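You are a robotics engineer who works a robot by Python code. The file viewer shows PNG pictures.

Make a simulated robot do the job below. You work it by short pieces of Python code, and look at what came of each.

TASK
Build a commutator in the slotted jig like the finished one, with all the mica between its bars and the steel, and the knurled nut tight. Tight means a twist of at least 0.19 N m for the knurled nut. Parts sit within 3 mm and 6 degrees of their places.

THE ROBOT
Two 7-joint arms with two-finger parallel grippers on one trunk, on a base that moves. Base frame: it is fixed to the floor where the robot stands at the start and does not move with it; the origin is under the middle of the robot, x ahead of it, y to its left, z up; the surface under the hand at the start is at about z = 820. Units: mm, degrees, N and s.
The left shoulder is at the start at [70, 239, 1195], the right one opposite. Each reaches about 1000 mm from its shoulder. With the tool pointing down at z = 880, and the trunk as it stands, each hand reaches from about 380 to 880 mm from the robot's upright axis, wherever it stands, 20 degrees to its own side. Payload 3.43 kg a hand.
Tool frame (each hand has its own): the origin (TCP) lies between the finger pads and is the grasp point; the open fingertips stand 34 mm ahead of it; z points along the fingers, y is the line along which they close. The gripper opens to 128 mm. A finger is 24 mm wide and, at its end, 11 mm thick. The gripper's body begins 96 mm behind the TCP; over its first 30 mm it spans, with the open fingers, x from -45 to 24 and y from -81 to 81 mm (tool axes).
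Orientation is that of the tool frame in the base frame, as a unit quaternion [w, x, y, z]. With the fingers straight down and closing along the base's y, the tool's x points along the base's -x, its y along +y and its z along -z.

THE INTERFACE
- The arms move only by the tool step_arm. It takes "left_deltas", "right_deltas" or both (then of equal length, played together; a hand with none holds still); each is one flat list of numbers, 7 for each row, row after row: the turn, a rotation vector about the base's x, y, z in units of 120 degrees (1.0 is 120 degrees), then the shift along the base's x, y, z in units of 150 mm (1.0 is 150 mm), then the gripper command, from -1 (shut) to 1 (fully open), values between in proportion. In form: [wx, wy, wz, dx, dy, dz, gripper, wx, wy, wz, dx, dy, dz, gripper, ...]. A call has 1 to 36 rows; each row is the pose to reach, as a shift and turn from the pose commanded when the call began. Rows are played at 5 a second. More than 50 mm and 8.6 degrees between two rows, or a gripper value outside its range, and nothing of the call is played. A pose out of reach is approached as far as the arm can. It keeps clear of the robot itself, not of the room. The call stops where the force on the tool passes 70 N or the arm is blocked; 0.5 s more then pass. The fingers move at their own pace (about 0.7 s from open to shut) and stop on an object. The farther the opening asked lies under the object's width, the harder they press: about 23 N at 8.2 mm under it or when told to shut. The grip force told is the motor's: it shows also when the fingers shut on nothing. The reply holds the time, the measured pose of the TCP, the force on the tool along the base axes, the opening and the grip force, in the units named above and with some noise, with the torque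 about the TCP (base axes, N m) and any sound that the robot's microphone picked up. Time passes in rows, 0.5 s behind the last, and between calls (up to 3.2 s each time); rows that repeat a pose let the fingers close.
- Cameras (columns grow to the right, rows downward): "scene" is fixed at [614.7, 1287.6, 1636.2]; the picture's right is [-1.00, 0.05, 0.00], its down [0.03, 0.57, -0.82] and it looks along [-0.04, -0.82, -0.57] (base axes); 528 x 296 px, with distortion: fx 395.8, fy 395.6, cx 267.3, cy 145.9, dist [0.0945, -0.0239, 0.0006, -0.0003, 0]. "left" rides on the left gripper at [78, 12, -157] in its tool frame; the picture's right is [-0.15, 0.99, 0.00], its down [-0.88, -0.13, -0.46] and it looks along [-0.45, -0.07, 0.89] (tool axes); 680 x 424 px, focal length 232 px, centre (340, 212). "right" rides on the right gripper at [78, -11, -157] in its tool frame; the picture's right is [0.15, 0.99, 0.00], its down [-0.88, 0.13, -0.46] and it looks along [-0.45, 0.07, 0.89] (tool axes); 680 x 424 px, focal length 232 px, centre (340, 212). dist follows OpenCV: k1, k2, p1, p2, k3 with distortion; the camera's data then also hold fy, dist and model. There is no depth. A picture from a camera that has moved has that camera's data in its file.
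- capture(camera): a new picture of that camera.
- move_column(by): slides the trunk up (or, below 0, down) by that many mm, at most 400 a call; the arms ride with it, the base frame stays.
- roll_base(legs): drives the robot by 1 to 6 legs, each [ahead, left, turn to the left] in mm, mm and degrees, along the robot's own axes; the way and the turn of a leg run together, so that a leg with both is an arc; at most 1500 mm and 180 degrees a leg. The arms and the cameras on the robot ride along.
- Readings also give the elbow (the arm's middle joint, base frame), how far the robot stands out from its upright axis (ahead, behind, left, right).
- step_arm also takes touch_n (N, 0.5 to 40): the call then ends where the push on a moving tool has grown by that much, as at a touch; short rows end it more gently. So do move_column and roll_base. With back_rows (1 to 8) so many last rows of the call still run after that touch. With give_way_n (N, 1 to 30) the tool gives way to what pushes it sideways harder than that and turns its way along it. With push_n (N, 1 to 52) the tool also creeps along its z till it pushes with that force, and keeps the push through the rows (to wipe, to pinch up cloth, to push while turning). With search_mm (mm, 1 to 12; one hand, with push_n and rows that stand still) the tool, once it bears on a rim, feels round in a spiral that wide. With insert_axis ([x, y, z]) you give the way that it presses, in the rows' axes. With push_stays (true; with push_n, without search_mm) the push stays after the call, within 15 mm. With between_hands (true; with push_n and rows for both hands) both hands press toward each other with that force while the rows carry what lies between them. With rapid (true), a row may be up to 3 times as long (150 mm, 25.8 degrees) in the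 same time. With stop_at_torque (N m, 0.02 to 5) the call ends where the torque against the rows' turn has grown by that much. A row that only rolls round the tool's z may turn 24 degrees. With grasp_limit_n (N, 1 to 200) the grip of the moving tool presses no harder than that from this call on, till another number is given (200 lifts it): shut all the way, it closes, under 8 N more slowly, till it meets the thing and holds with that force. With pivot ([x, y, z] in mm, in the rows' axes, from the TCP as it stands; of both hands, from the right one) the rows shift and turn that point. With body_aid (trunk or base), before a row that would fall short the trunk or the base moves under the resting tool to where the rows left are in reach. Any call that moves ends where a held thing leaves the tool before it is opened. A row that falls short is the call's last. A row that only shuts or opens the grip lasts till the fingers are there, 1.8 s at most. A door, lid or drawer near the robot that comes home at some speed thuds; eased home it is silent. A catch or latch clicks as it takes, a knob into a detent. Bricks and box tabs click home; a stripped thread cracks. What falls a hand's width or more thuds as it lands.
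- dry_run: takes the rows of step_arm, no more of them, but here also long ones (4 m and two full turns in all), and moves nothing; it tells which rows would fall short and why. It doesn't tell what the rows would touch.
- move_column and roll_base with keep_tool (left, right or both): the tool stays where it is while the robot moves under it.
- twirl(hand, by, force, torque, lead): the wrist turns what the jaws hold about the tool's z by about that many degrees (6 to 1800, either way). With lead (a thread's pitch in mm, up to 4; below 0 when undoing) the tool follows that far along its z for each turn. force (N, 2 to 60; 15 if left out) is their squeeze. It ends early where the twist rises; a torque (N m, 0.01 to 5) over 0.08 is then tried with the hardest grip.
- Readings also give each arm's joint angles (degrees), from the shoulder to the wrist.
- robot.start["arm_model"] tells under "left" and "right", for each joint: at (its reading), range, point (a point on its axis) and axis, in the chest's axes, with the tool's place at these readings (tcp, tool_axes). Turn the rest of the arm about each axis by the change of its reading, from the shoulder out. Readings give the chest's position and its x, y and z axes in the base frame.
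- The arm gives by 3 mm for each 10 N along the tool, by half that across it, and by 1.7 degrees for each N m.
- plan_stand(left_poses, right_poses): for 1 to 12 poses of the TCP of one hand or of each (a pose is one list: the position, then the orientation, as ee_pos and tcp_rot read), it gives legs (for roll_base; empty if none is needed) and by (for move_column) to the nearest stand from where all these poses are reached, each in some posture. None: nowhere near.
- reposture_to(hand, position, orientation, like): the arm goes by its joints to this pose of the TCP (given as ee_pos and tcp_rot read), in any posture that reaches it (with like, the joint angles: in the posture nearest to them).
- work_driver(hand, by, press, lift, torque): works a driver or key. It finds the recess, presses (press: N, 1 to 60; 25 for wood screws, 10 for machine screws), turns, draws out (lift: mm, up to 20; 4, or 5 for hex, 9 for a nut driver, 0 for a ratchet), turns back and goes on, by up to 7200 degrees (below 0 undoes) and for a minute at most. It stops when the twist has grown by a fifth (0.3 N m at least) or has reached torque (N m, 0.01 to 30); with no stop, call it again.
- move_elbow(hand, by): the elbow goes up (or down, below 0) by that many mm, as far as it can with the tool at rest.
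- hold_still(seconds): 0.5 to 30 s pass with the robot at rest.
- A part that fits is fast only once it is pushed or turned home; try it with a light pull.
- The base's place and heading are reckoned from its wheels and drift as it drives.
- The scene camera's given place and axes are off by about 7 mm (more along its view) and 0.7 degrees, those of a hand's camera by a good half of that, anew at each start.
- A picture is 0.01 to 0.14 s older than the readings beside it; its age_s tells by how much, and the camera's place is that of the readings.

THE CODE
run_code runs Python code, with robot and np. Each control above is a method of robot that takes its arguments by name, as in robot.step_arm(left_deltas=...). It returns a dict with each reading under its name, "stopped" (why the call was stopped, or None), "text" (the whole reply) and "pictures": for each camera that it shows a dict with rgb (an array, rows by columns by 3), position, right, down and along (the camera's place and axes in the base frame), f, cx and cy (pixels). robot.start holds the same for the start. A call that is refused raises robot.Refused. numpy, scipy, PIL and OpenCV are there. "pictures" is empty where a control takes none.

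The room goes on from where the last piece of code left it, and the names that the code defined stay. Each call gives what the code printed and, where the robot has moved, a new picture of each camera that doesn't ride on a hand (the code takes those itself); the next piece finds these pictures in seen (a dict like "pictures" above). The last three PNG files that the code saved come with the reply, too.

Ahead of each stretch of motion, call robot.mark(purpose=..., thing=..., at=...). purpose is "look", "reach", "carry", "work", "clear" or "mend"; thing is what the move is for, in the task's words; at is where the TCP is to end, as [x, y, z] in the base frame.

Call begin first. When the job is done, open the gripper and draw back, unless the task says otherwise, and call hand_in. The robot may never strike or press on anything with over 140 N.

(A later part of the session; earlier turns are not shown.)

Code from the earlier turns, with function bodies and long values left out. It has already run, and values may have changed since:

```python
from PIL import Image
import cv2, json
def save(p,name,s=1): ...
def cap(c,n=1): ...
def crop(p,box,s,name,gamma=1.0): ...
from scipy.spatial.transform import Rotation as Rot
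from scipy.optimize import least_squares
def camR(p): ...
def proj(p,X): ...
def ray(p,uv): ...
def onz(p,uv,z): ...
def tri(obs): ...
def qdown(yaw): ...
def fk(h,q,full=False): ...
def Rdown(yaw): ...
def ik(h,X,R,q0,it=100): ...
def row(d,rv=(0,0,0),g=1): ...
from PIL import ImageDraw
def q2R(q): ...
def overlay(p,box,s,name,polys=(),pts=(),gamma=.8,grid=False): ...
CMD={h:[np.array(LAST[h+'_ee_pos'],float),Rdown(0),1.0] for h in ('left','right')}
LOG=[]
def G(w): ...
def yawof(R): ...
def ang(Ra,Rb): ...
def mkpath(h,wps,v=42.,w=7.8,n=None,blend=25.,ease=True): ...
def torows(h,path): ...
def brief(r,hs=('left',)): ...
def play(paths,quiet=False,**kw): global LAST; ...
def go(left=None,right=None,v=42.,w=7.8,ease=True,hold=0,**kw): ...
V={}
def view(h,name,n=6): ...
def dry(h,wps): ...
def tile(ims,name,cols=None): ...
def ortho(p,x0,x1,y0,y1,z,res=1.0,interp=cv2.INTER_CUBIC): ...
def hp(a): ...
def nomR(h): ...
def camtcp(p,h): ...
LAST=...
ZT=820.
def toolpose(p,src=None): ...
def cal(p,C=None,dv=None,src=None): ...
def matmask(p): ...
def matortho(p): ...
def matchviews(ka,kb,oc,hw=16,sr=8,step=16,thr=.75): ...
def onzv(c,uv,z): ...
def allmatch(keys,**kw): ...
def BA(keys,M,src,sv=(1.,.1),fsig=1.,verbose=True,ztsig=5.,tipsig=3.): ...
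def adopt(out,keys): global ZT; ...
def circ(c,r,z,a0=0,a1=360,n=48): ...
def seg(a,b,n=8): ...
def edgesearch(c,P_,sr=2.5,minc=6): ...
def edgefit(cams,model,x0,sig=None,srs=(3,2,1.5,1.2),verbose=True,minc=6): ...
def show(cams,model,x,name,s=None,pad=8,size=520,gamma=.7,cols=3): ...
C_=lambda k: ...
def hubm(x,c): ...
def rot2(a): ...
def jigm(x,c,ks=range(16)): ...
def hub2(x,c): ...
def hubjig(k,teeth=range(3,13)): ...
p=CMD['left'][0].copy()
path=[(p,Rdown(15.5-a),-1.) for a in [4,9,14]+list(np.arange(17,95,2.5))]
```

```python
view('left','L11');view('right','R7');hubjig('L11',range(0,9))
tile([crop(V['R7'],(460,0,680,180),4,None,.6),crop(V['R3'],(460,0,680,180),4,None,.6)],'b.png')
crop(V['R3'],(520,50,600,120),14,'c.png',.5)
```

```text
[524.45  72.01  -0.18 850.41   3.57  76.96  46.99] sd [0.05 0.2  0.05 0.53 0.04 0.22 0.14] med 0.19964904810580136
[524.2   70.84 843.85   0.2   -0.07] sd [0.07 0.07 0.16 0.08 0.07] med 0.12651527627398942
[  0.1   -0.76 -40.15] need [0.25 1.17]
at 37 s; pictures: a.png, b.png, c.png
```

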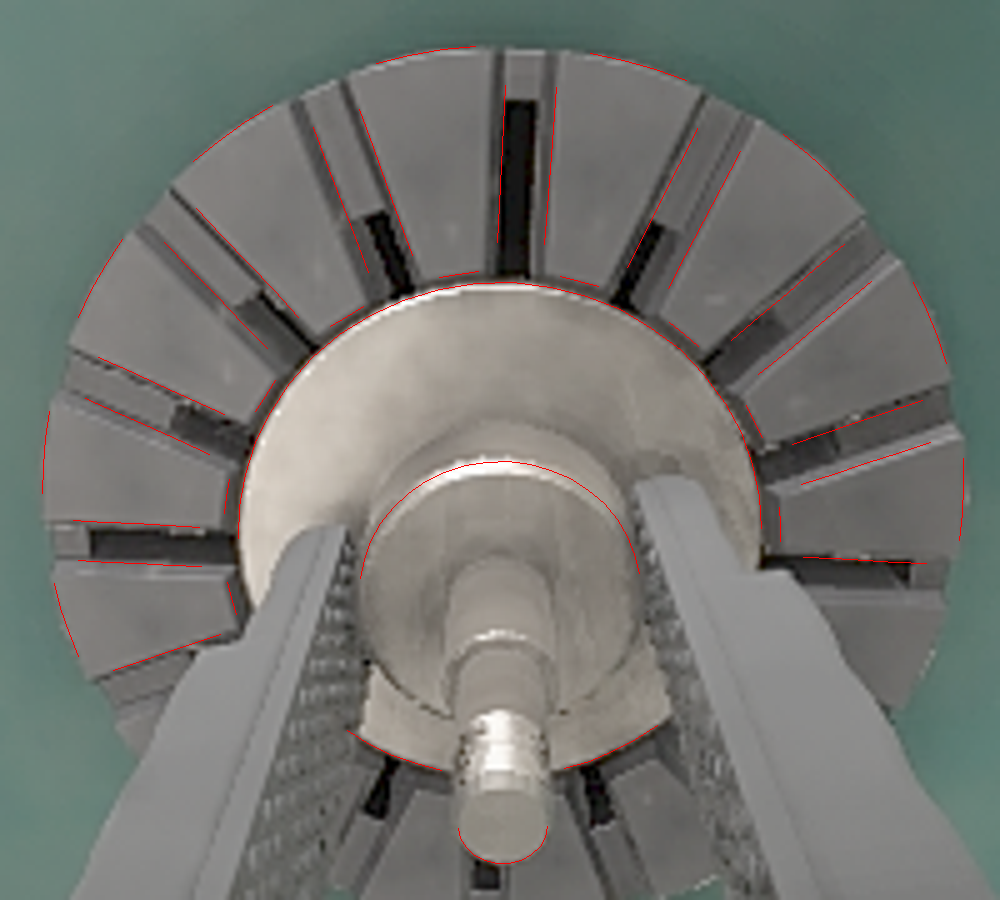

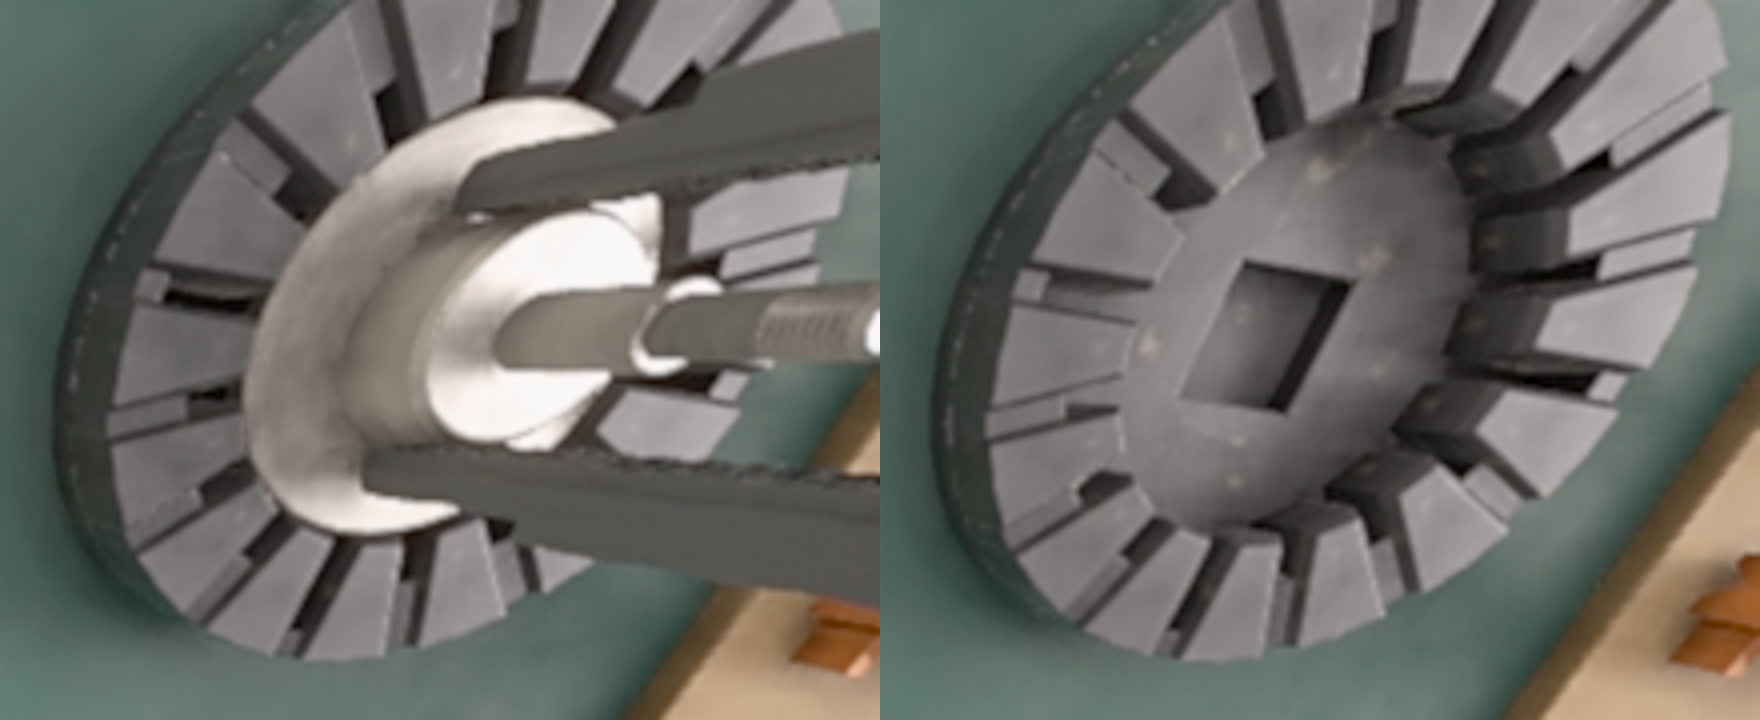

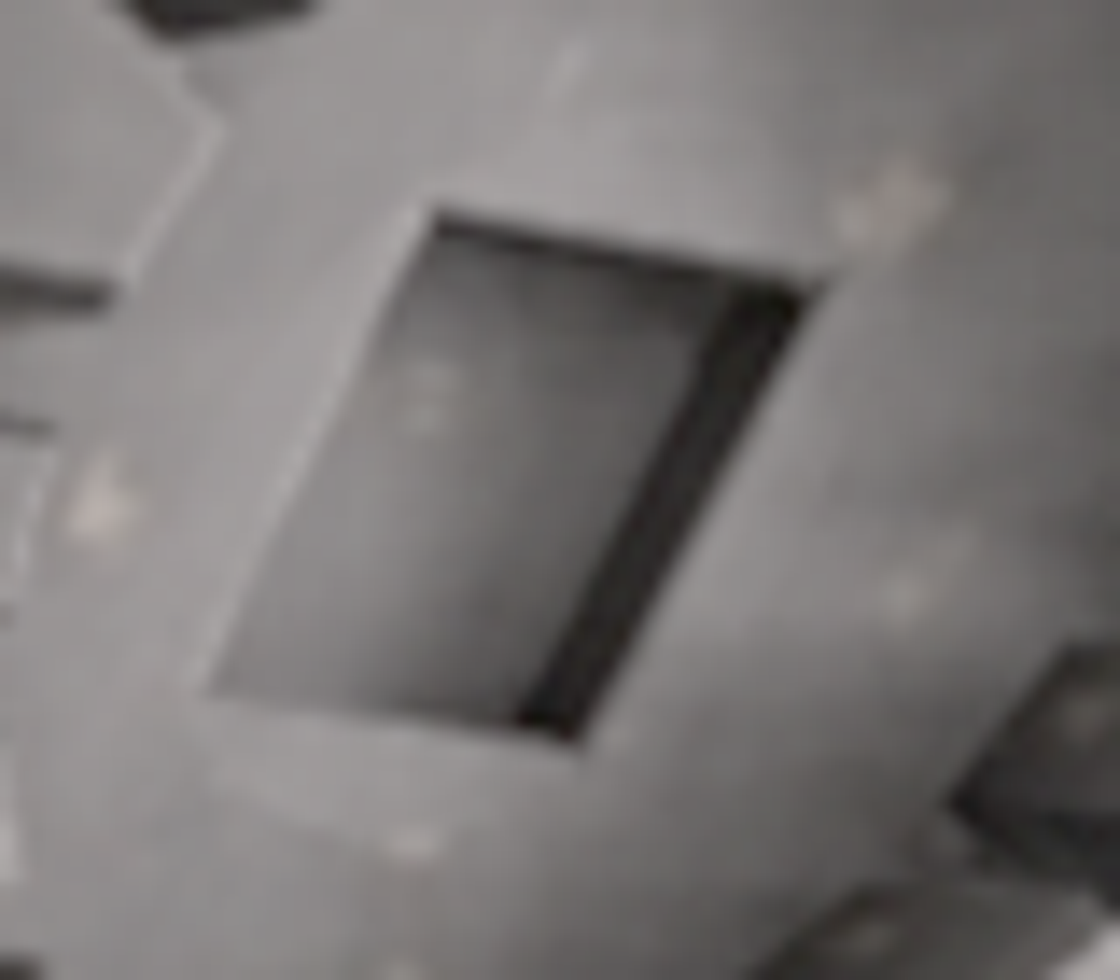

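```python
import time
t0=time.time()
keys=['L1','L2','L3','L4','L5','L7','L8','L9','L10','L11','R1','R2','R3','R7']
M=allmatch(keys);print(sum(len(v) for v in M.values()),time.time()-t0)
out=BA(keys,M,'ee',sv=(1.,.1),ztsig=2);adopt(out,keys);print(time.time()-t0)
for k in keys: print(k,'true-cmd',C_(k)['X']-V[k]['cmd'][0],'true-cam',C_(k)['X']-V[k]['Xc'])
ims=[Image.fromarray((255*(ortho(C_(k),440,610,-12,158,851,.2)/255.)**.5).astype(np.uint8)) for k in('L11','L10')]
tile(ims,'b.png',2)
```

```text
1615 5.294457674026489
ee cost 737.6 med 0.23068263061750827 fing 0.23898481058595303 prior 50.935674713623946
 L [-6.43 -2.38  6.19  0.08  0.53 -0.01 -0.15] 
  sd [0.43 0.21 1.58 0.07 0.05 0.05 0.6 ] 
 R [-1.44  0.26  1.24  0.51 -0.26  0.03  0.18] 
  sd [0.43 0.26 1.59 0.08 0.06 0.05 0.53] 
 zt,tip,hx [ 0.04 -2.44 -0.62] [1.52 1.53 0.07]
   L1 [ 0.59 -1.38  1.72 -0.08 -0.01 -0.01]
   L2 [ 1.16 -0.5   0.82  0.05  0.04 -0.07]
   L3 [-0.18 -0.99 -0.26 -0.04  0.1   0.14]
   L4 [-0.35 -0.33  0.17 -0.01  0.01 -0.07]
   L5 [-1.35 -0.09 -0.88  0.07 -0.01  0.05]
   L7 [-0.35  1.59 -0.76  0.06 -0.14  0.06]
   L8 [ 0.25  0.57 -0.82  0.05  0.01 -0.05]
   L9 [ 0.45  1.28 -0.01 -0.07  0.06 -0.05]
   L10 [ 0.13 -1.07  0.06 -0.    0.03  0.02]
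   L11 [-0.13  0.96 -0.77 -0.07 -0.01 -0.14]
   R1 [1.   0.19 0.2  0.04 0.02 0.08]
   R2 [-0.35  0.27  1.07  0.04 -0.08  0.04]
   R3 [-0.47 -0.23 -0.24 -0.19 -0.03  0.05]
   R7 [-0.41 -0.28 -0.3  -0.01  0.08  0.11]
18.02062177658081
L1 true-cmd [ 0.59 -1.38  1.72] true-cam [-1.24  1.39 -0.1 ]
L2 true-cmd [-2.44 -3.1   5.32] true-cam [-1.86  0.61  1.03]
L3 true-cmd [ 0.12 -0.89  0.04] true-cam [-1.61  1.41 -0.56]
L4 true-cmd [ 0.25 -1.03  0.97] true-cam [-1.45  0.1  -0.32]
L5 true-cmd [ 0.55 -0.59  0.72] true-cam [-2.46  0.51 -0.32]
L7 true-cmd [ 2.05  0.39 -0.36] true-cam [-0.11  2.15 -2.87]
L8 true-cmd [0.55 0.97 0.58] true-cam [-1.51  1.62 -0.81]
L9 true-cmd [ 0.45  1.28 -0.01] true-cam [-1.54 -0.45 -0.53]
L10 true-cmd [ 0.13 -1.07  0.06] true-cam [-1.06  0.91 -0.72]
L11 true-cmd [-0.13  0.96 -0.77] true-cam [-1.51  2.37 -1.22]
R1 true-cmd [1.   0.19 0.2 ] true-cam [ 0.82 -0.61 -0.14]
R2 true-cmd [-2.05 -1.43  2.47] true-cam [-1.86  0.97  1.2 ]
R3 true-cmd [ 0.33  3.07 -1.74] true-cam [-0.51  1.89 -0.1 ]
R7 true-cmd [-0.71 -0.68 -0.2 ] true-cam [-0.26  1.21  1.17]
at 37 s; pictures: b.png
```

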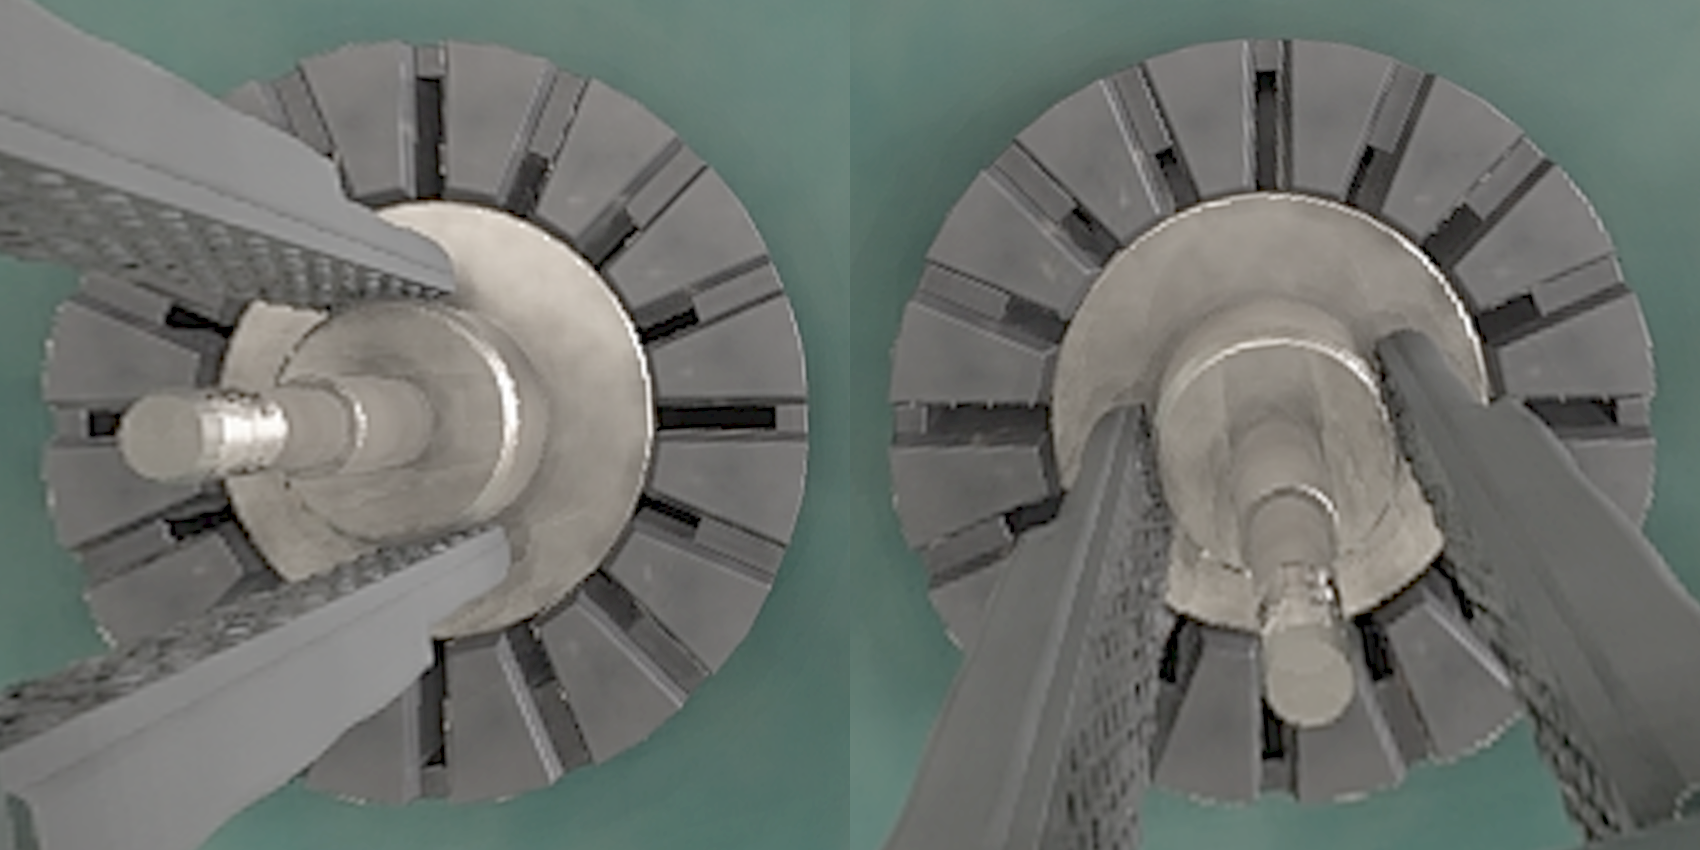

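```python
def visible_tool(c,P_):
    """False where a point is hidden behind a finger or the gripper body"""
    uv=proj(c,P_);w=c['w']/2;ok=np.ones(len(uv),bool)
    for sg in(-1,1):
        pts=np.array([[x,sg*(w+t),z] for x in(-13,13) for t,z in((-1,35),(12,35),(20,-10),(22,-90),(-1,-90))])
        hull=cv2.convexHull(proj(c,pts@c['R'].T+c['X']).astype(np.float32))
        ok&=np.array([cv2.pointPolygonTest(hull,(float(a),float(b)),False)<0 for a,b in uv])
    lim=300-(uv[:,0]-145)*.108 if c['hand']=='left' else 257+(uv[:,0]-145)*.1
    return ok&(uv[:,1]<lim-3)
def edgefit(cams,model,x0,sig=None,srs=(3,2,1.5,1.2),verbose=True,minc=6,vis=None):
    x=np.array(x0,float);x0=x.copy();sig=np.full(len(x),5.) if sig is None else np.array(sig,float)
    for sr in srs:
        ob=[]
        for c in cams:
            oo=[]
            for P_ in model(x,c):
                a,b,ok=edgesearch(c,P_,sr,minc)
                if vis: ok=ok&vis(c,P_)
                oo.append((a,b,ok))
            ob.append([np.concatenate(z) for z in zip(*oo)])
        def res(x):
            r=[(((proj(c,np.concatenate(model(x,c)))-o[0])*o[1]).sum(1)*o[2])/.3 for c,o in zip(cams,ob)]
            r=np.concatenate(r);return np.r_[r/(1+(r/1.5)**2)**.35,(x-x0)/sig]
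        s=least_squares(res,x);x=s.x
    if verbose: print(x,'sd',np.sqrt(np.diag(np.linalg.inv(s.jac.T@s.jac))),'med %.2f'%(np.median(abs(s.fun[s.fun!=0]))*.3))
    return x
def jig2(x,c):
    cx,cy,a,zt_,ro,s1,s2,h,rs,rl=x[:10];out=[];O=np.array([cx,cy,0]);d=c['position'][:2]-O[:2]
    for k in range(16):
        Ra=rot2(a+22.5*k);Rm=rot2(a+22.5*(k+.5));e=rl if k%4==0 else rs
        lat=Ra[:2,1]@d
        for sg in(-1,1):
            out.append(seg([58,sg*s1,zt_],[74,sg*s1,zt_],6)@Ra.T+O)
            if abs(lat)<30 and k%4==0: out.append(seg([52,sg*s2,zt_-h],[66,sg*s2,zt_-h],6)@Ra.T+O)
        if abs(lat)<70: out.append(seg([e,-1,zt_-h],[e,1,zt_-h],3)@Ra.T+O)
        if Rm[:2,0]@d<ro+10: out.append(circ(O,ro,zt_,a+22.5*k+6,a+22.5*k+16.5,6))
    return out
cams=[C_(k) for k in('L7','L8','L9','L10','L11','R2','R3')]
xJ=edgefit(cams,jig2,[524.7,72.8,.5,851,77,4.7,2.8,3,56.5,69.5],sig=[1,1,1,2,1,.5,.5,1,2,2],srs=(1.5,1.2,1,1),minc=3,vis=visible_tool)
for c in cams: edgefit([c],jig2,xJ,sig=[1,1,1]+[.001]*7,srs=(1.2,1),minc=3,vis=visible_tool)
show([cams[3],cams[4]],jig2,xJ,'a.png',size=850,gamma=.5)
def hub3(x,c):
    cx,cy,z1,r1=x
    a=np.degrees(np.arctan2(c['position'][1]-cy,c['position'][0]-cx))
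    return [circ((cx,cy),r1,z1,a-88,a+88,40),circ((cx,cy),r1,z1,a+140,a+165,8),circ((cx,cy),r1,z1,a+195,a+220,8)]
for k in('L9','L10','L11'):
    c=C_(k);x=edgefit([c],hub3,np.r_[c['X']+[0,0,-40],45.5],sig=[3,3,.1,1]);print(k,x[:3]-c['X'],'need',xJ[:2]-x[:2])
```

```text
[524.68  72.77   0.53 849.97  77.23   4.48   2.91   3.09  58.56  70.43] sd [0.01 0.01 0.01 0.03 0.02 0.01 0.05 0.09 0.03 0.05] med 0.22
[524.8   73.02   0.47 849.97  77.23   4.48   2.91   3.09  58.56  70.43] sd [0.04 0.04 0.03 0.   0.   0.   0.   0.   0.   0.  ] med 0.17
[524.67  72.88   0.54 849.97  77.23   4.48   2.91   3.09  58.56  70.43] sd [0.03 0.03 0.03 0.   0.   0.   0.   0.   0.   0.  ] med 0.16
[524.78  72.73   0.53 849.97  77.23   4.48   2.91   3.09  58.56  70.43] sd [0.03 0.03 0.02 0.   0.   0.   0.   0.   0.   0.  ] med 0.15
[524.5   72.63   0.58 849.97  77.23   4.48   2.91   3.09  58.56  70.43] sd [0.03 0.03 0.03 0.   0.   0.   0.   0.   0.   0.  ] med 0.17
[524.36  72.64   0.5  849.97  77.23   4.48   2.91   3.09  58.56  70.43] sd [0.03 0.03 0.03 0.   0.   0.   0.   0.   0.   0.  ] med 0.21
[524.81  72.89   0.52 849.97  77.23   4.48   2.91   3.09  58.56  70.43] sd [0.03 0.04 0.03 0.   0.   0.   0.   0.   0.   0.  ] med 0.20
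[524.8   72.83   0.52 849.97  77.23   4.48   2.91   3.09  58.56  70.43] sd [0.03 0.04 0.02 0.   0.   0.   0.   0.   0.   0.  ] med 0.21
[525.47  72.29 842.89  45.38] sd [0.07 0.06 0.1  0.05] med 0.09
L9 [ -0.17   0.32 -40.  ] need [-0.79  0.48]
[525.02  72.59 843.66  45.5 ] sd [0.07 0.06 0.1  0.05] med 0.07
L10 [  0.29   0.15 -40.  ] need [-0.34  0.19]
[524.1   72.02 843.23  45.39] sd [0.06 0.07 0.1  0.05] med 0.08
L11 [  0.13  -0.54 -40.  ] need [0.58 0.75]
at 37 s; pictures: a.png
```

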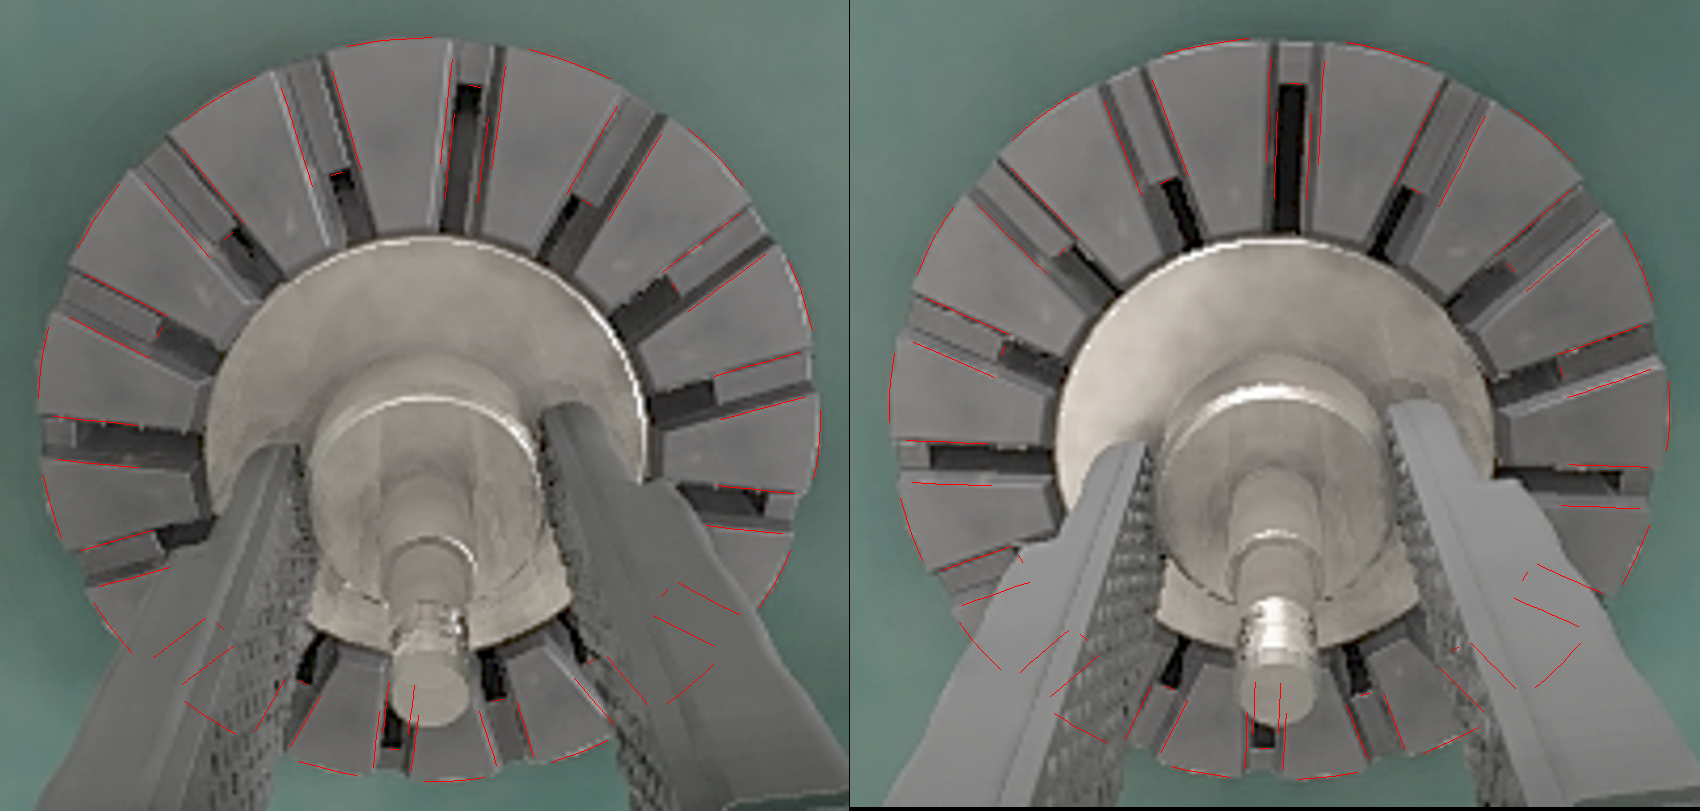

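```python
JC=xJ[:2].copy();JA=xJ[2]
p=CMD['left'][0].copy()+[.3,.25,0]
path=[(p,Rdown(-79+a),-1.) for a in [0,0,0]+list(np.arange(1,34)*2.)]
r=play({'left':path},push_n=18,stop_at_torque=.5)
```

```text
left t 44.4 pos [525.0, 72.4, 883.3] err [ 0.6   0.55 -0.7 ] yaw -13.4 rerr [ 0.01  0.11 -0.44] F [0.5, 2.0, 10.0] T [-0.12, 0.17, -0.07] w 45.8 gf 22.6 q [85.1, 4.3, -95.6, 105.5, 83.6, -85.5, 88.3]
  > left joints allow a turn about the tool's z of: [260.0, -80.0]
at 44 s; pictures: scene
```

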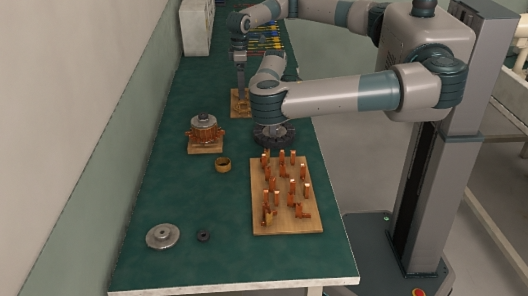

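```python
def hubjig(k):
    c=C_(k)
    xjl=edgefit([c],jig2,xJ,sig=[2,2,1,1.5]+[.001]*6,srs=(2,1.5,1.2,1),minc=3,vis=visible_tool)
    x=edgefit([c],hub3,np.r_[c['X']+[0,0,-39.3],45.3],sig=[3,3,.1,1]);print(k,x[:3]-c['X'],'need',xjl[:2]-x[:2],'flange below teeth',xjl[3]-x[2])
view('left','L12');hubjig('L12')
for k in('L9','L10','L11'): hubjig(k)
crop(V['L12'],(250,70,440,260),5,'a.png',.6)
```

```text
[524.92  72.47   0.62 850.23  77.23   4.48   2.91   3.09  58.56  70.43] sd [0.03 0.03 0.02 0.09 0.   0.   0.   0.   0.   0.  ] med 0.19
[525.22  72.21 844.    45.31] sd [0.07 0.06 0.1  0.05] med 0.08
L12 [  0.22  -0.19 -39.3 ] need [-0.3   0.26] flange below teeth 6.230760784783001
[524.81  72.73   0.53 849.84  77.23   4.48   2.91   3.09  58.56  70.43] sd [0.03 0.03 0.02 0.08 0.   0.   0.   0.   0.   0.  ] med 0.16
[525.21  72.32 843.59  45.21] sd [0.07 0.06 0.1  0.05] med 0.09
L9 [ -0.43   0.35 -39.3 ] need [-0.41  0.41] flange below teeth 6.255727223668146
[524.51  72.63   0.58 849.91  77.23   4.48   2.91   3.09  58.56  70.43] sd [0.03 0.03 0.03 0.09 0.   0.   0.   0.   0.   0.  ] med 0.17
[524.76  72.55 844.36  45.33] sd [0.07 0.06 0.1  0.05] med 0.07
L10 [  0.02   0.12 -39.3 ] need [-0.25  0.08] flange below teeth 5.55633736084269
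[524.33  72.64   0.46 849.62  77.23   4.48   2.91   3.09  58.56  70.43] sd [0.03 0.03 0.03 0.1  0.   0.   0.   0.   0.   0.  ] med 0.21
[524.08  72.28 843.93  45.22] sd [0.06 0.07 0.1  0.05] med 0.08
L11 [  0.11  -0.28 -39.3 ] need [0.25 0.36] flange below teeth 5.696852789805462
at 44 s; pictures: a.png
```

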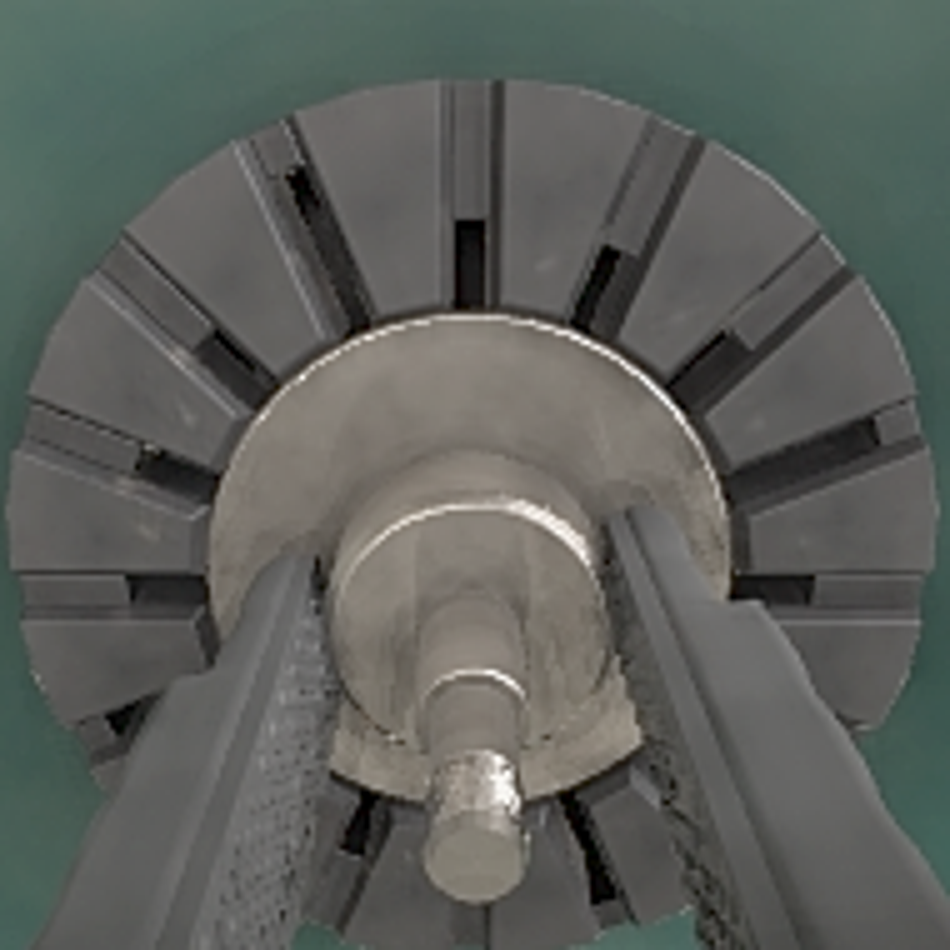

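```python
p=CMD['left'][0].copy()+[-.2,.3,0]
path=[(p,Rdown(-13+a),-1.) for a in [0]+list(np.arange(1,29)*1.)]
r=play({'left':path},push_n=18,stop_at_torque=.5)
```

```text
left t 47.2 pos [523.5, 72.4, 875.2] err [-1.3 -0.3 -8.1] yaw -5.0 rerr [ -0.07  -0.36 -20.04] F [-0.1, -0.5, -5.1] T [-0.14, -0.11, -0.01] w 45.8 gf 22.8 q [84.1, 4.3, -95.7, 105.9, 82.0, -85.6, 97.2]
STOPPED stopped in row 12 (left hand): the torque grew by the amount asked; the commanded pose is now the measured one
  > left joints allow a turn about the tool's z of: [260.0, -80.0]
  > stopped in row 12 (left hand): the torque grew by the amount asked; the commanded pose is now the measured one
at 47 s; pictures: scene
```

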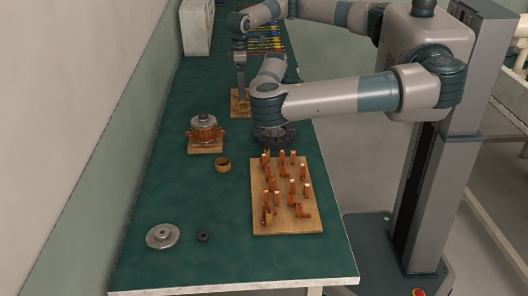

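```python
def play(paths,quiet=False,**kw):
    global LAST
    a={h+'_deltas':torows(h,p) for h,p in paths.items()}
    r=robot.step_arm(**a,**kw);LAST=r
    for h,p in paths.items():
        CMD[h]=[p[-1][0].copy(),p[-1][1].copy(),p[-1][2]]
    LOG.append((dict((h,(CMD[h][0].copy(),CMD[h][1].copy())) for h in CMD),{k:v for k,v in r.items() if k!='pictures'}))
    if not quiet: brief(r,list(paths))
    if r['stopped'] or 'push_n' in kw or 'give_way_n' in kw:
        for h in paths:
            CMD[h][0]=np.array(r[h+'_ee_pos'],float)
            Rm=q2R(r[h+'_tcp_rot'])
            if ang(Rm,CMD[h][1])>1 or (r['stopped'] and 'measured one' in r['stopped']): CMD[h][1]=Rm
    return r
def brief(r,hs=('left',)):
    for h in hs:
        R=q2R(r[h+'_tcp_rot'])
        print(h,'t',r['time'],'pos',r[h+'_ee_pos'],'err',np.array(r[h+'_ee_pos'])-CMD[h][0],'yaw %.1f'%yawof(R),'rerr',np.degrees(Rot.from_matrix(R@CMD[h][1].T).as_rotvec()),'F',r[h+'_force'],'T',r[h+'_torque'],'w',r[h+'_width'],'gf',r[h+'_finger_force'],'q',np.round(r[h+'_joint angles']).astype(int))
    for l in r['text'].split('\n'):
        if not any(l.startswith(k) for k in ('time','left_','right_','trunk travel','robot x','stands out','chest','left joints','right joints')): print('  >',l)
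CMD['left'][1]=q2R(LAST['left_tcp_rot'])
p=CMD['left'][0].copy()
r=go(left=[(p+[0,0,-7],)],v=2.5,touch_n=12)
view('left','L13');hubjig('L13')
def ringm(x,c):
    cx,cy,z,ro,ri=x[:5]
    a=np.degrees(np.arctan2(c['position'][1]-cy,c['position'][0]-cx))
    return [circ((cx,cy),ro,z,a+70,a+290,40),circ((cx,cy),ri,z,a-100,a+100,24)]
cams=[C_(k) for k in('R2','R3','R7','L7','L9','R1')]
xr1=edgefit(cams,ringm,[635,-139,838,44.5,23.6],sig=[3,3,6,2,2],srs=(4,3,2,1.2),minc=3,vis=visible_tool);i1=show(cams,ringm,xr1,None,size=280)
xr2=edgefit(cams,ringm,[634,-252,842,44.5,23.6],sig=[3,3,6,2,2],srs=(4,3,2,1.2),minc=3,vis=visible_tool);i2=show(cams[:4],ringm,xr2,None,size=280)
def slvm(x,c):
    cx,cy,z,ro,ri,zb=x
    a=np.degrees(np.arctan2(c['position'][1]-cy,c['position'][0]-cx))
    return [circ((cx,cy),ro,z,a+100,a+260,20),circ((cx,cy),ri,z,a-70,a+70,16),circ((cx,cy),ro,zb,a-70,a+70,20)]
cams=[C_(k) for k in('L2','L3','L4','L5','R3','R1')]
xs=edgefit(cams,slvm,[708.3,247.5,844,26,23.6,820],sig=[3,3,6,2,2,1],srs=(3,2,1.2),minc=3,vis=visible_tool);i3=show(cams,slvm,xs,None,size=280)
tile(i1+i3+i2,'a.png',6)
```

```text
left t 48.7 pos [523.7, 72.2, 875.2] err [ 0.2 -0.2  7. ] yaw -5.3 rerr [ 0.   -0.   -0.23] F [-0.7, -0.9, -6.7] T [0.01, -0.04, -0.07] w 45.8 gf 23.2 q [ 84   4 -96 106  82 -86  97]
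  > stopped in row 5 (left hand): the force on the tool changed by as much as was asked; the commanded pose now lies on the row's line, as far along as the tool got
[523.81  72.38   0.53 850.08  77.23   4.48   2.91   3.09  58.56  70.43] sd [0.03 0.03 0.03 0.08 0.   0.   0.   0.   0.   0.  ] med 0.19
[525.1   72.03 835.9   45.43] sd [0.07 0.06 0.1  0.05] med 0.12
L13 [  1.4   -0.17 -39.3 ] need [-1.28  0.35] flange below teeth 14.179784149038142
[ 636.31 -135.87  835.72   44.36   23.31] sd [0.05 0.05 0.09 0.05 0.05] med 0.15
[ 637.24 -255.36  838.61   44.32   23.37] sd [0.05 0.09 0.1  0.05 0.05] med 0.13
[708.21 248.09 844.93  25.6   22.86 820.07] sd [0.04 0.04 0.11 0.05 0.06 0.12] med 0.16
at 49 s; pictures: scene, a.png
```

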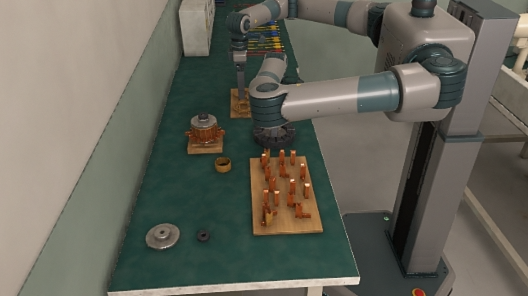

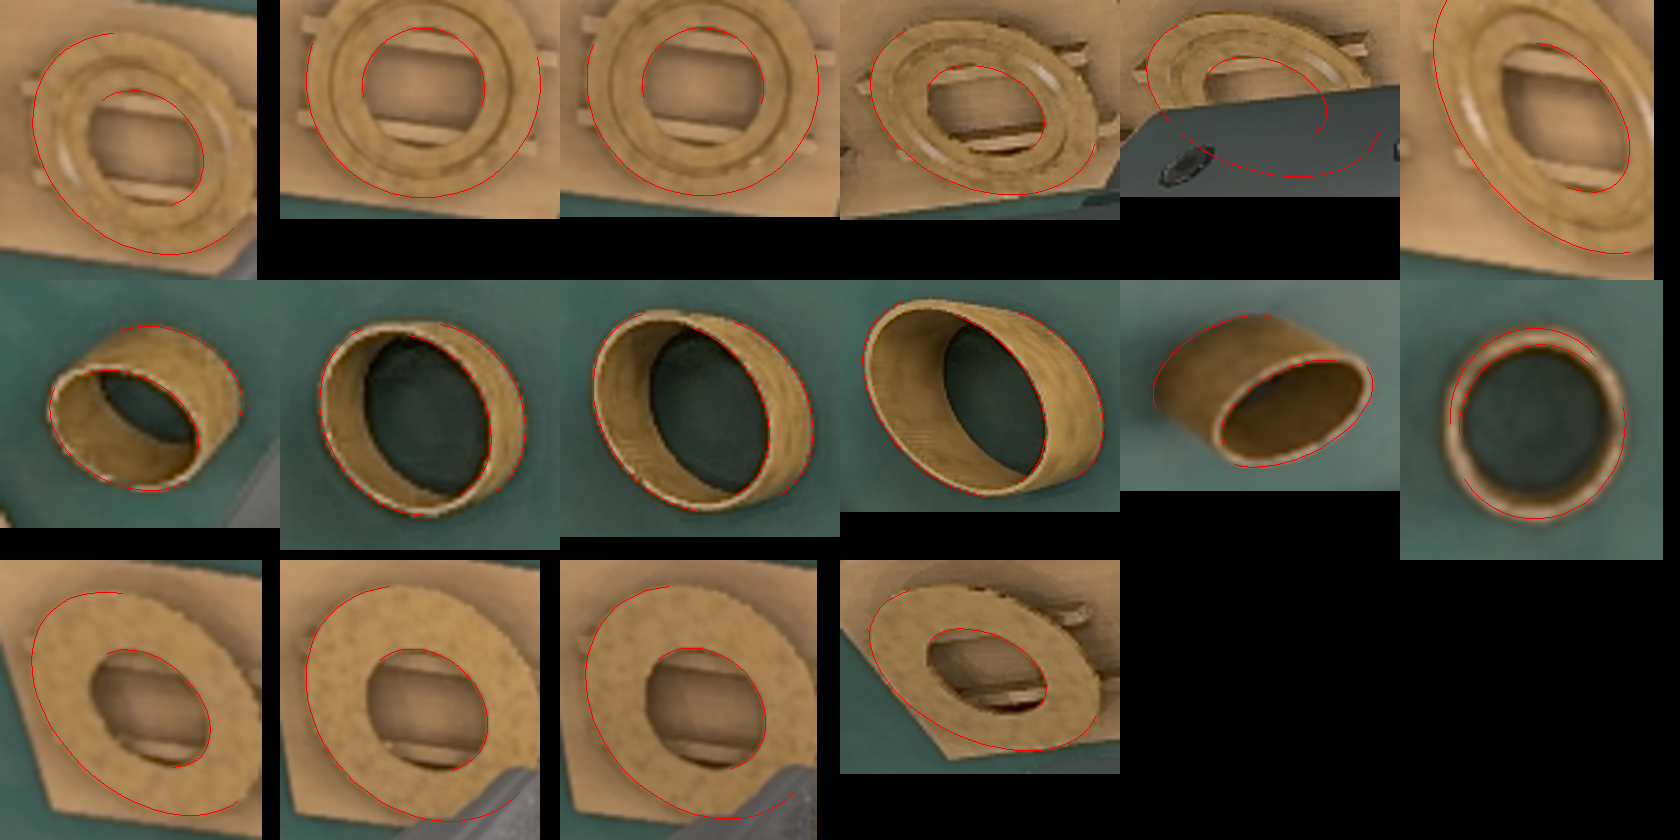

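```python
def rectm(x,c):
    cx,cy,a,hx,hy,z=x;R=rot2(a);O=np.array([cx,cy,z]);out=[]
    for s in(-1,1):
        out.append(seg([s*hx,-hy+5,0],[s*hx,hy-5,0],20)@R.T+O);out.append(seg([-hx+5,s*hy,0],[hx-5,s*hy,0],14)@R.T+O)
    # keep only the edges whose side face is not seen
    n=[R@[-1,0,0],R@[0,-1,0],R@[1,0,0],R@[0,1,0]]
    keep=c.setdefault('_k'+str(round(hy/50)),[(c['position']-o.mean(0))@nn<0 for o,nn in zip(out,n)])
    return [o for o,k in zip(out,keep) if k]
cams=[C_(k) for k in('R2','R3','R1','L7')]
xb1=edgefit(cams,rectm,[636,-196,0.5,55,120,826],sig=[4,4,2,4,4,4],srs=(5,3,2,1.2),vis=visible_tool)
cams=[C_(k) for k in('L1','L2','L3','L7','R1','R2','R3')]
xb2=edgefit(cams,rectm,[522,378,0.5,94,172,828],sig=[4,4,2,4,4,4],srs=(6,4,3,2,1.2),vis=visible_tool)
o=ortho(C_('R3'),580,690,-320,-70,834,.2);o=(255*(o/255.)**1.0).astype(np.uint8)
im=Image.fromarray(o);d=ImageDraw.Draw(im)
for x,y in((636.3,-135.9),(637.2,-255.4)):
    for s in(-1,1):
        d.rectangle([(y+s*47+320)/.2-(55 if s<0 else 0),(x-12-580)/.2,(y+s*47+320)/.2+(55 if s>0 else 0),(x+12-580)/.2],outline='red')
im.save('a.png')
```

```text
[ 636.61 -195.46    0.45   55.62  125.17  825.23] sd [2.83 0.08 0.05 2.83 0.11 0.16] med 0.07
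[522.27 382.36   0.53  94.68 170.07 829.47] sd [0.04 0.08 0.02 0.06 0.11 0.16] med 0.11
at 49 s; pictures: a.png
```

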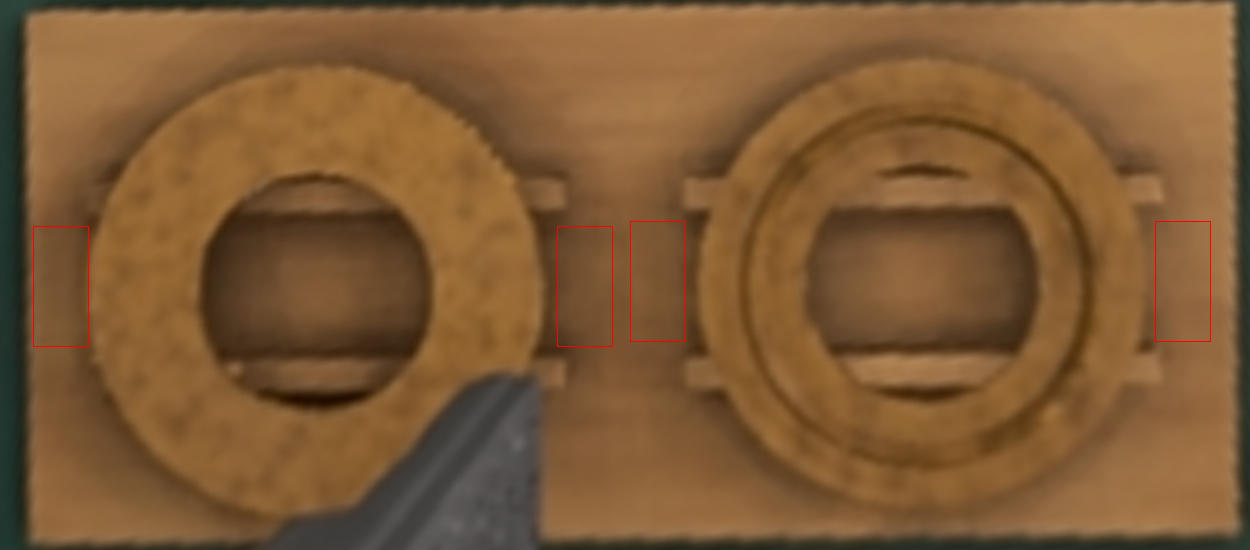

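```python
TIP=31.5
robot.mark(purpose='clear',thing='steel hub',at=[524,72,962])
p=CMD['left'][0].copy()
r=go(left=[(p,None,G(62))],hold=1,quiet=True)
robot.mark(purpose='reach',thing='lower mica ring and mica sleeve',at=[636.3,-135.9,863])
r=go(left=[(p+[0,0,30],None,G(66),25),(p+[0,0,86],None,G(70)),([660,200,955],Rdown(0)),([708.2,248.1,895],Rdown(0),G(72))],right=[([636.6,-135.9,880],Rdown(.5),G(101))])
view('left','L14');view('right','R8')
def locate(k,ref=None):
    """pose of a new view from the mat, against the reference views"""
    p=V[k];p.pop('dv',None)
    for it in range(2):
        OC[k]=matortho(p);ms=[]
        for rk in REF:
            if rk not in OC: OC[rk]=matortho(V[rk])
            m=matchviews(rk,k,OC,sr=4 if it==0 else 2,step=20)
            if len(m): ms.append(np.c_[onzv(C_(rk),m[:,:2],ZT),m[:,2:]])
        if not ms: print('no mat');return cal(p)
        m=np.concatenate(ms)
        def res(dv):
            r=((onzv(cal(p,dv=dv),m[:,3:],ZT)-m[:,:3])[:,:2]/.6).ravel()
            return np.r_[r/(1+(r/2)**2)**.25,dv/[1.2,1.2,1.2,.08,.08,.1]]
        s=least_squares(res,np.zeros(6));p['dv']=s.x
    c=cal(p);print(k,'n',len(m),'dv',s.x,'true-cmd',c['X']-p['cmd'][0]);return c
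OC={};REF=['L2','L3','L7','L11','R1','R2','R3']
c=locate('R8');x=edgefit([c],ringm,xr1,sig=[3,3,.3,1,1],minc=3,vis=visible_tool);print('ring - tcp',x[:3]-c['X'])
c2=locate('L14');x2=edgefit([c2],slvm,xs,sig=[3,3,.3,1,1,.3],minc=3,vis=visible_tool);print('sleeve - tcp',x2[:3]-c2['X'])
tile(show([c],ringm,x,None,size=800,pad=30)+show([c2],slvm,x2,None,size=800,pad=30),'a.png')
```

```text
left t 52.7 pos [709.9, 246.1, 894.2] err [ 1.7 -2.  -0.8] yaw -0.1 rerr [ 0.11  0.   -0.11] F [-0.8, 0.2, -0.3] T [0.02, 0.01, -0.02] w 71.4 gf 0.0 q [ 85  22 -91  88  85 -87  66]
right t 52.7 pos [635.7, -137.3, 881.6] err [-0.9 -1.4  1.6] yaw 0.6 rerr [-0.23  0.46  0.07] F [-0.5, -0.2, 0.0] T [-0.03, 0.01, -0.01] w 101.2 gf 0.1 q [  79   53  -86  107  -98   87 -126]
R8 n 73 dv [ 0.03  1.   -1.32 -0.14  0.03  0.18] true-cmd [-0.87 -0.4   0.28]
[ 635.8  -135.71  835.72   44.48   23.3 ] sd [0.15 0.06 0.3  0.09 0.09] med 0.11
ring - tcp [  0.07   0.6  -44.56]
L14 n 172 dv [-0.46  0.56 -0.18 -0.02  0.03 -0.02] true-cmd [ 1.24 -1.44 -0.98]
[707.58 247.6  844.83  25.64  22.99 820.15] sd [0.11 0.07 0.29 0.08 0.09 0.29] med 0.10
sleeve - tcp [ -1.86   0.94 -49.19]
at 53 s; pictures: scene, a.png
```

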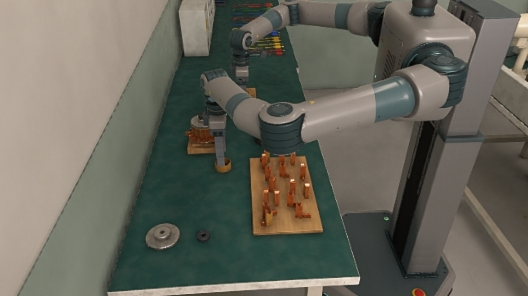

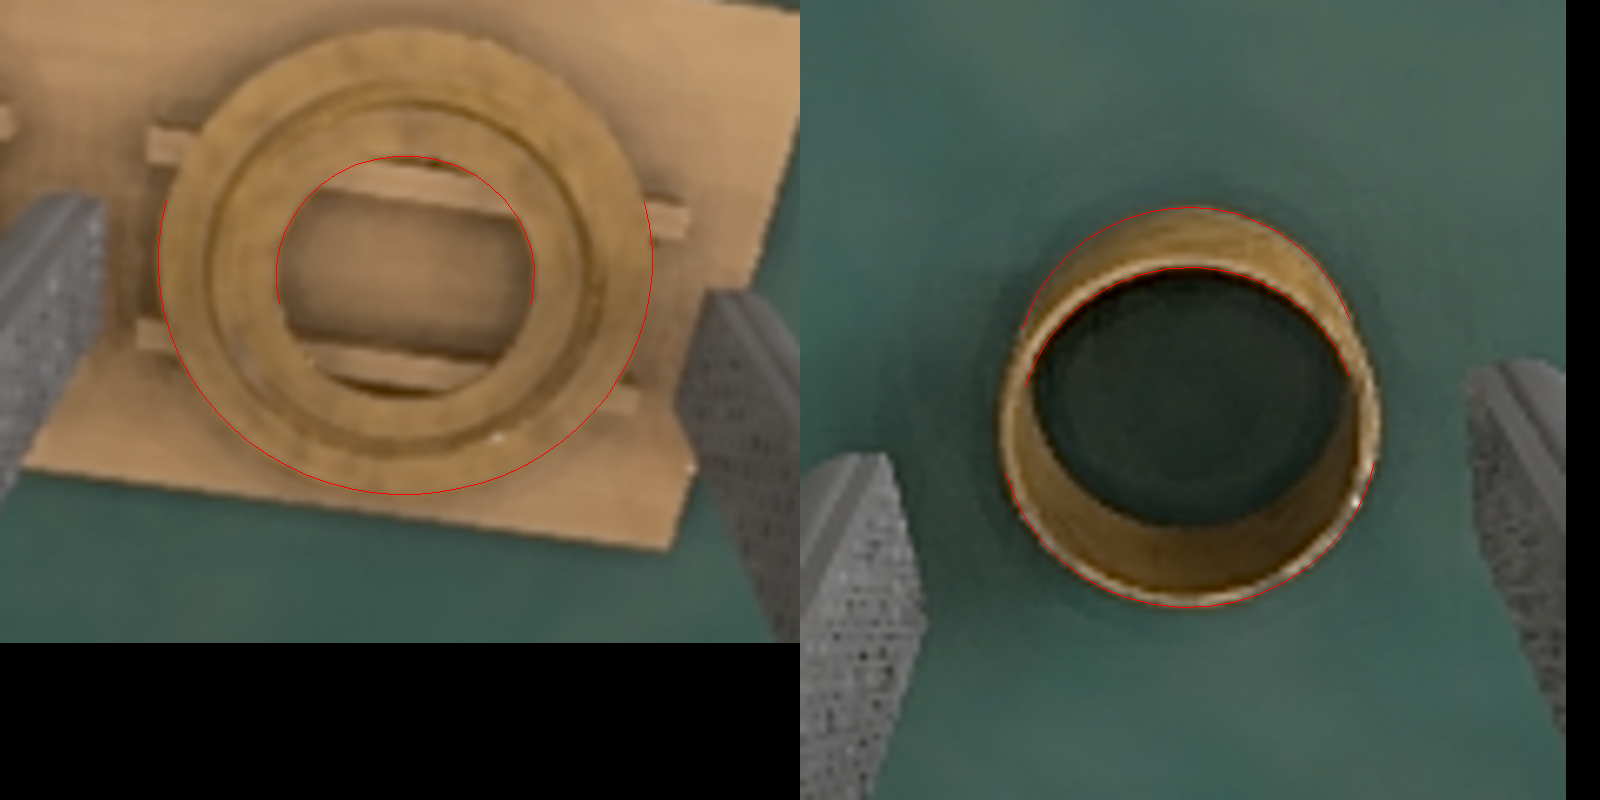

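```python
pl=CMD['left'][0]+[-1.5,.9,-32];pr=CMD['right'][0]+[0,.6,-17]
r=go(left=[(pl,None,G(62))],right=[(pr,None,G(97))],v=15)
r=go(left=[(pl,None,-1)],right=[(pr,None,-1)],hold=2,grasp_limit_n=10)
view('left','L15');view('right','R9')
c=C_('R9');x=edgefit([c],ringm,np.r_[c['X']+[0,0,-27.5],44.45,23.3],sig=[3,3,2,.05,.05],minc=3,vis=visible_tool);print('ring - tcp',x[:3]-c['X'])
c2=C_('L15');x2=edgefit([c2],slvm,np.r_[c2['X']+[0,0,-17],25.64,23,c2['X'][2]-42],sig=[3,3,1,.05,.05,1],minc=3,vis=visible_tool);print('sleeve - tcp',x2[:3]-c2['X'])
tile(show([c],ringm,x,None,size=800,pad=30)+show([c2],slvm,x2,None,size=800,pad=30),'a.png')
```

```text
left t 54.3 pos [706.1, 247.8, 861.8] err [-0.6 -1.2 -1.2] yaw -0.1 rerr [ 0.34  0.11 -0.11] F [0.6, -0.3, -0.2] T [-0.03, 0.01, 0.0] w 62.6 gf 0.1 q [ 83  22 -93  87  84 -84  66]
right t 54.3 pos [635.3, -135.3, 863.2] err [-1.3  0.   0.2] yaw 0.5 rerr [-0.12  0.46 -0.04] F [-0.1, -0.6, -0.8] T [0.0, -0.01, -0.02] w 98.0 gf 0.0 q [  78   52  -87  107  -99   86 -126]
left t 56.1 pos [706.4, 248.3, 862.0] err [-0.3 -0.7 -1. ] yaw -0.1 rerr [ 0.34  0.23 -0.11] F [-0.2, 0.4, -0.3] T [0.0, -0.03, -0.01] w 50.8 gf 9.2 q [ 83  22 -93  87  84 -84  65]
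right t 56.1 pos [635.2, -135.7, 863.1] err [-1.4 -0.4  0.1] yaw 0.5 rerr [-0.    0.11 -0.04] F [0.3, 0.4, 0.5] T [0.05, 0.03, -0.02] w 88.7 gf 8.6 q [  78   53  -87  107  -99   86 -126]
[ 635.4  -135.79  835.76   44.45   23.3 ] sd [0.17 0.07 0.31 0.05 0.05] med 0.10
ring - tcp [  0.2   -0.09 -27.34]
[706.97 248.48 844.34  25.64  22.98 819.82] sd [0.15 0.07 0.34 0.05 0.05 0.66] med 0.12
sleeve - tcp [  0.57   0.18 -17.66]
at 56 s; pictures: scene, a.png
```

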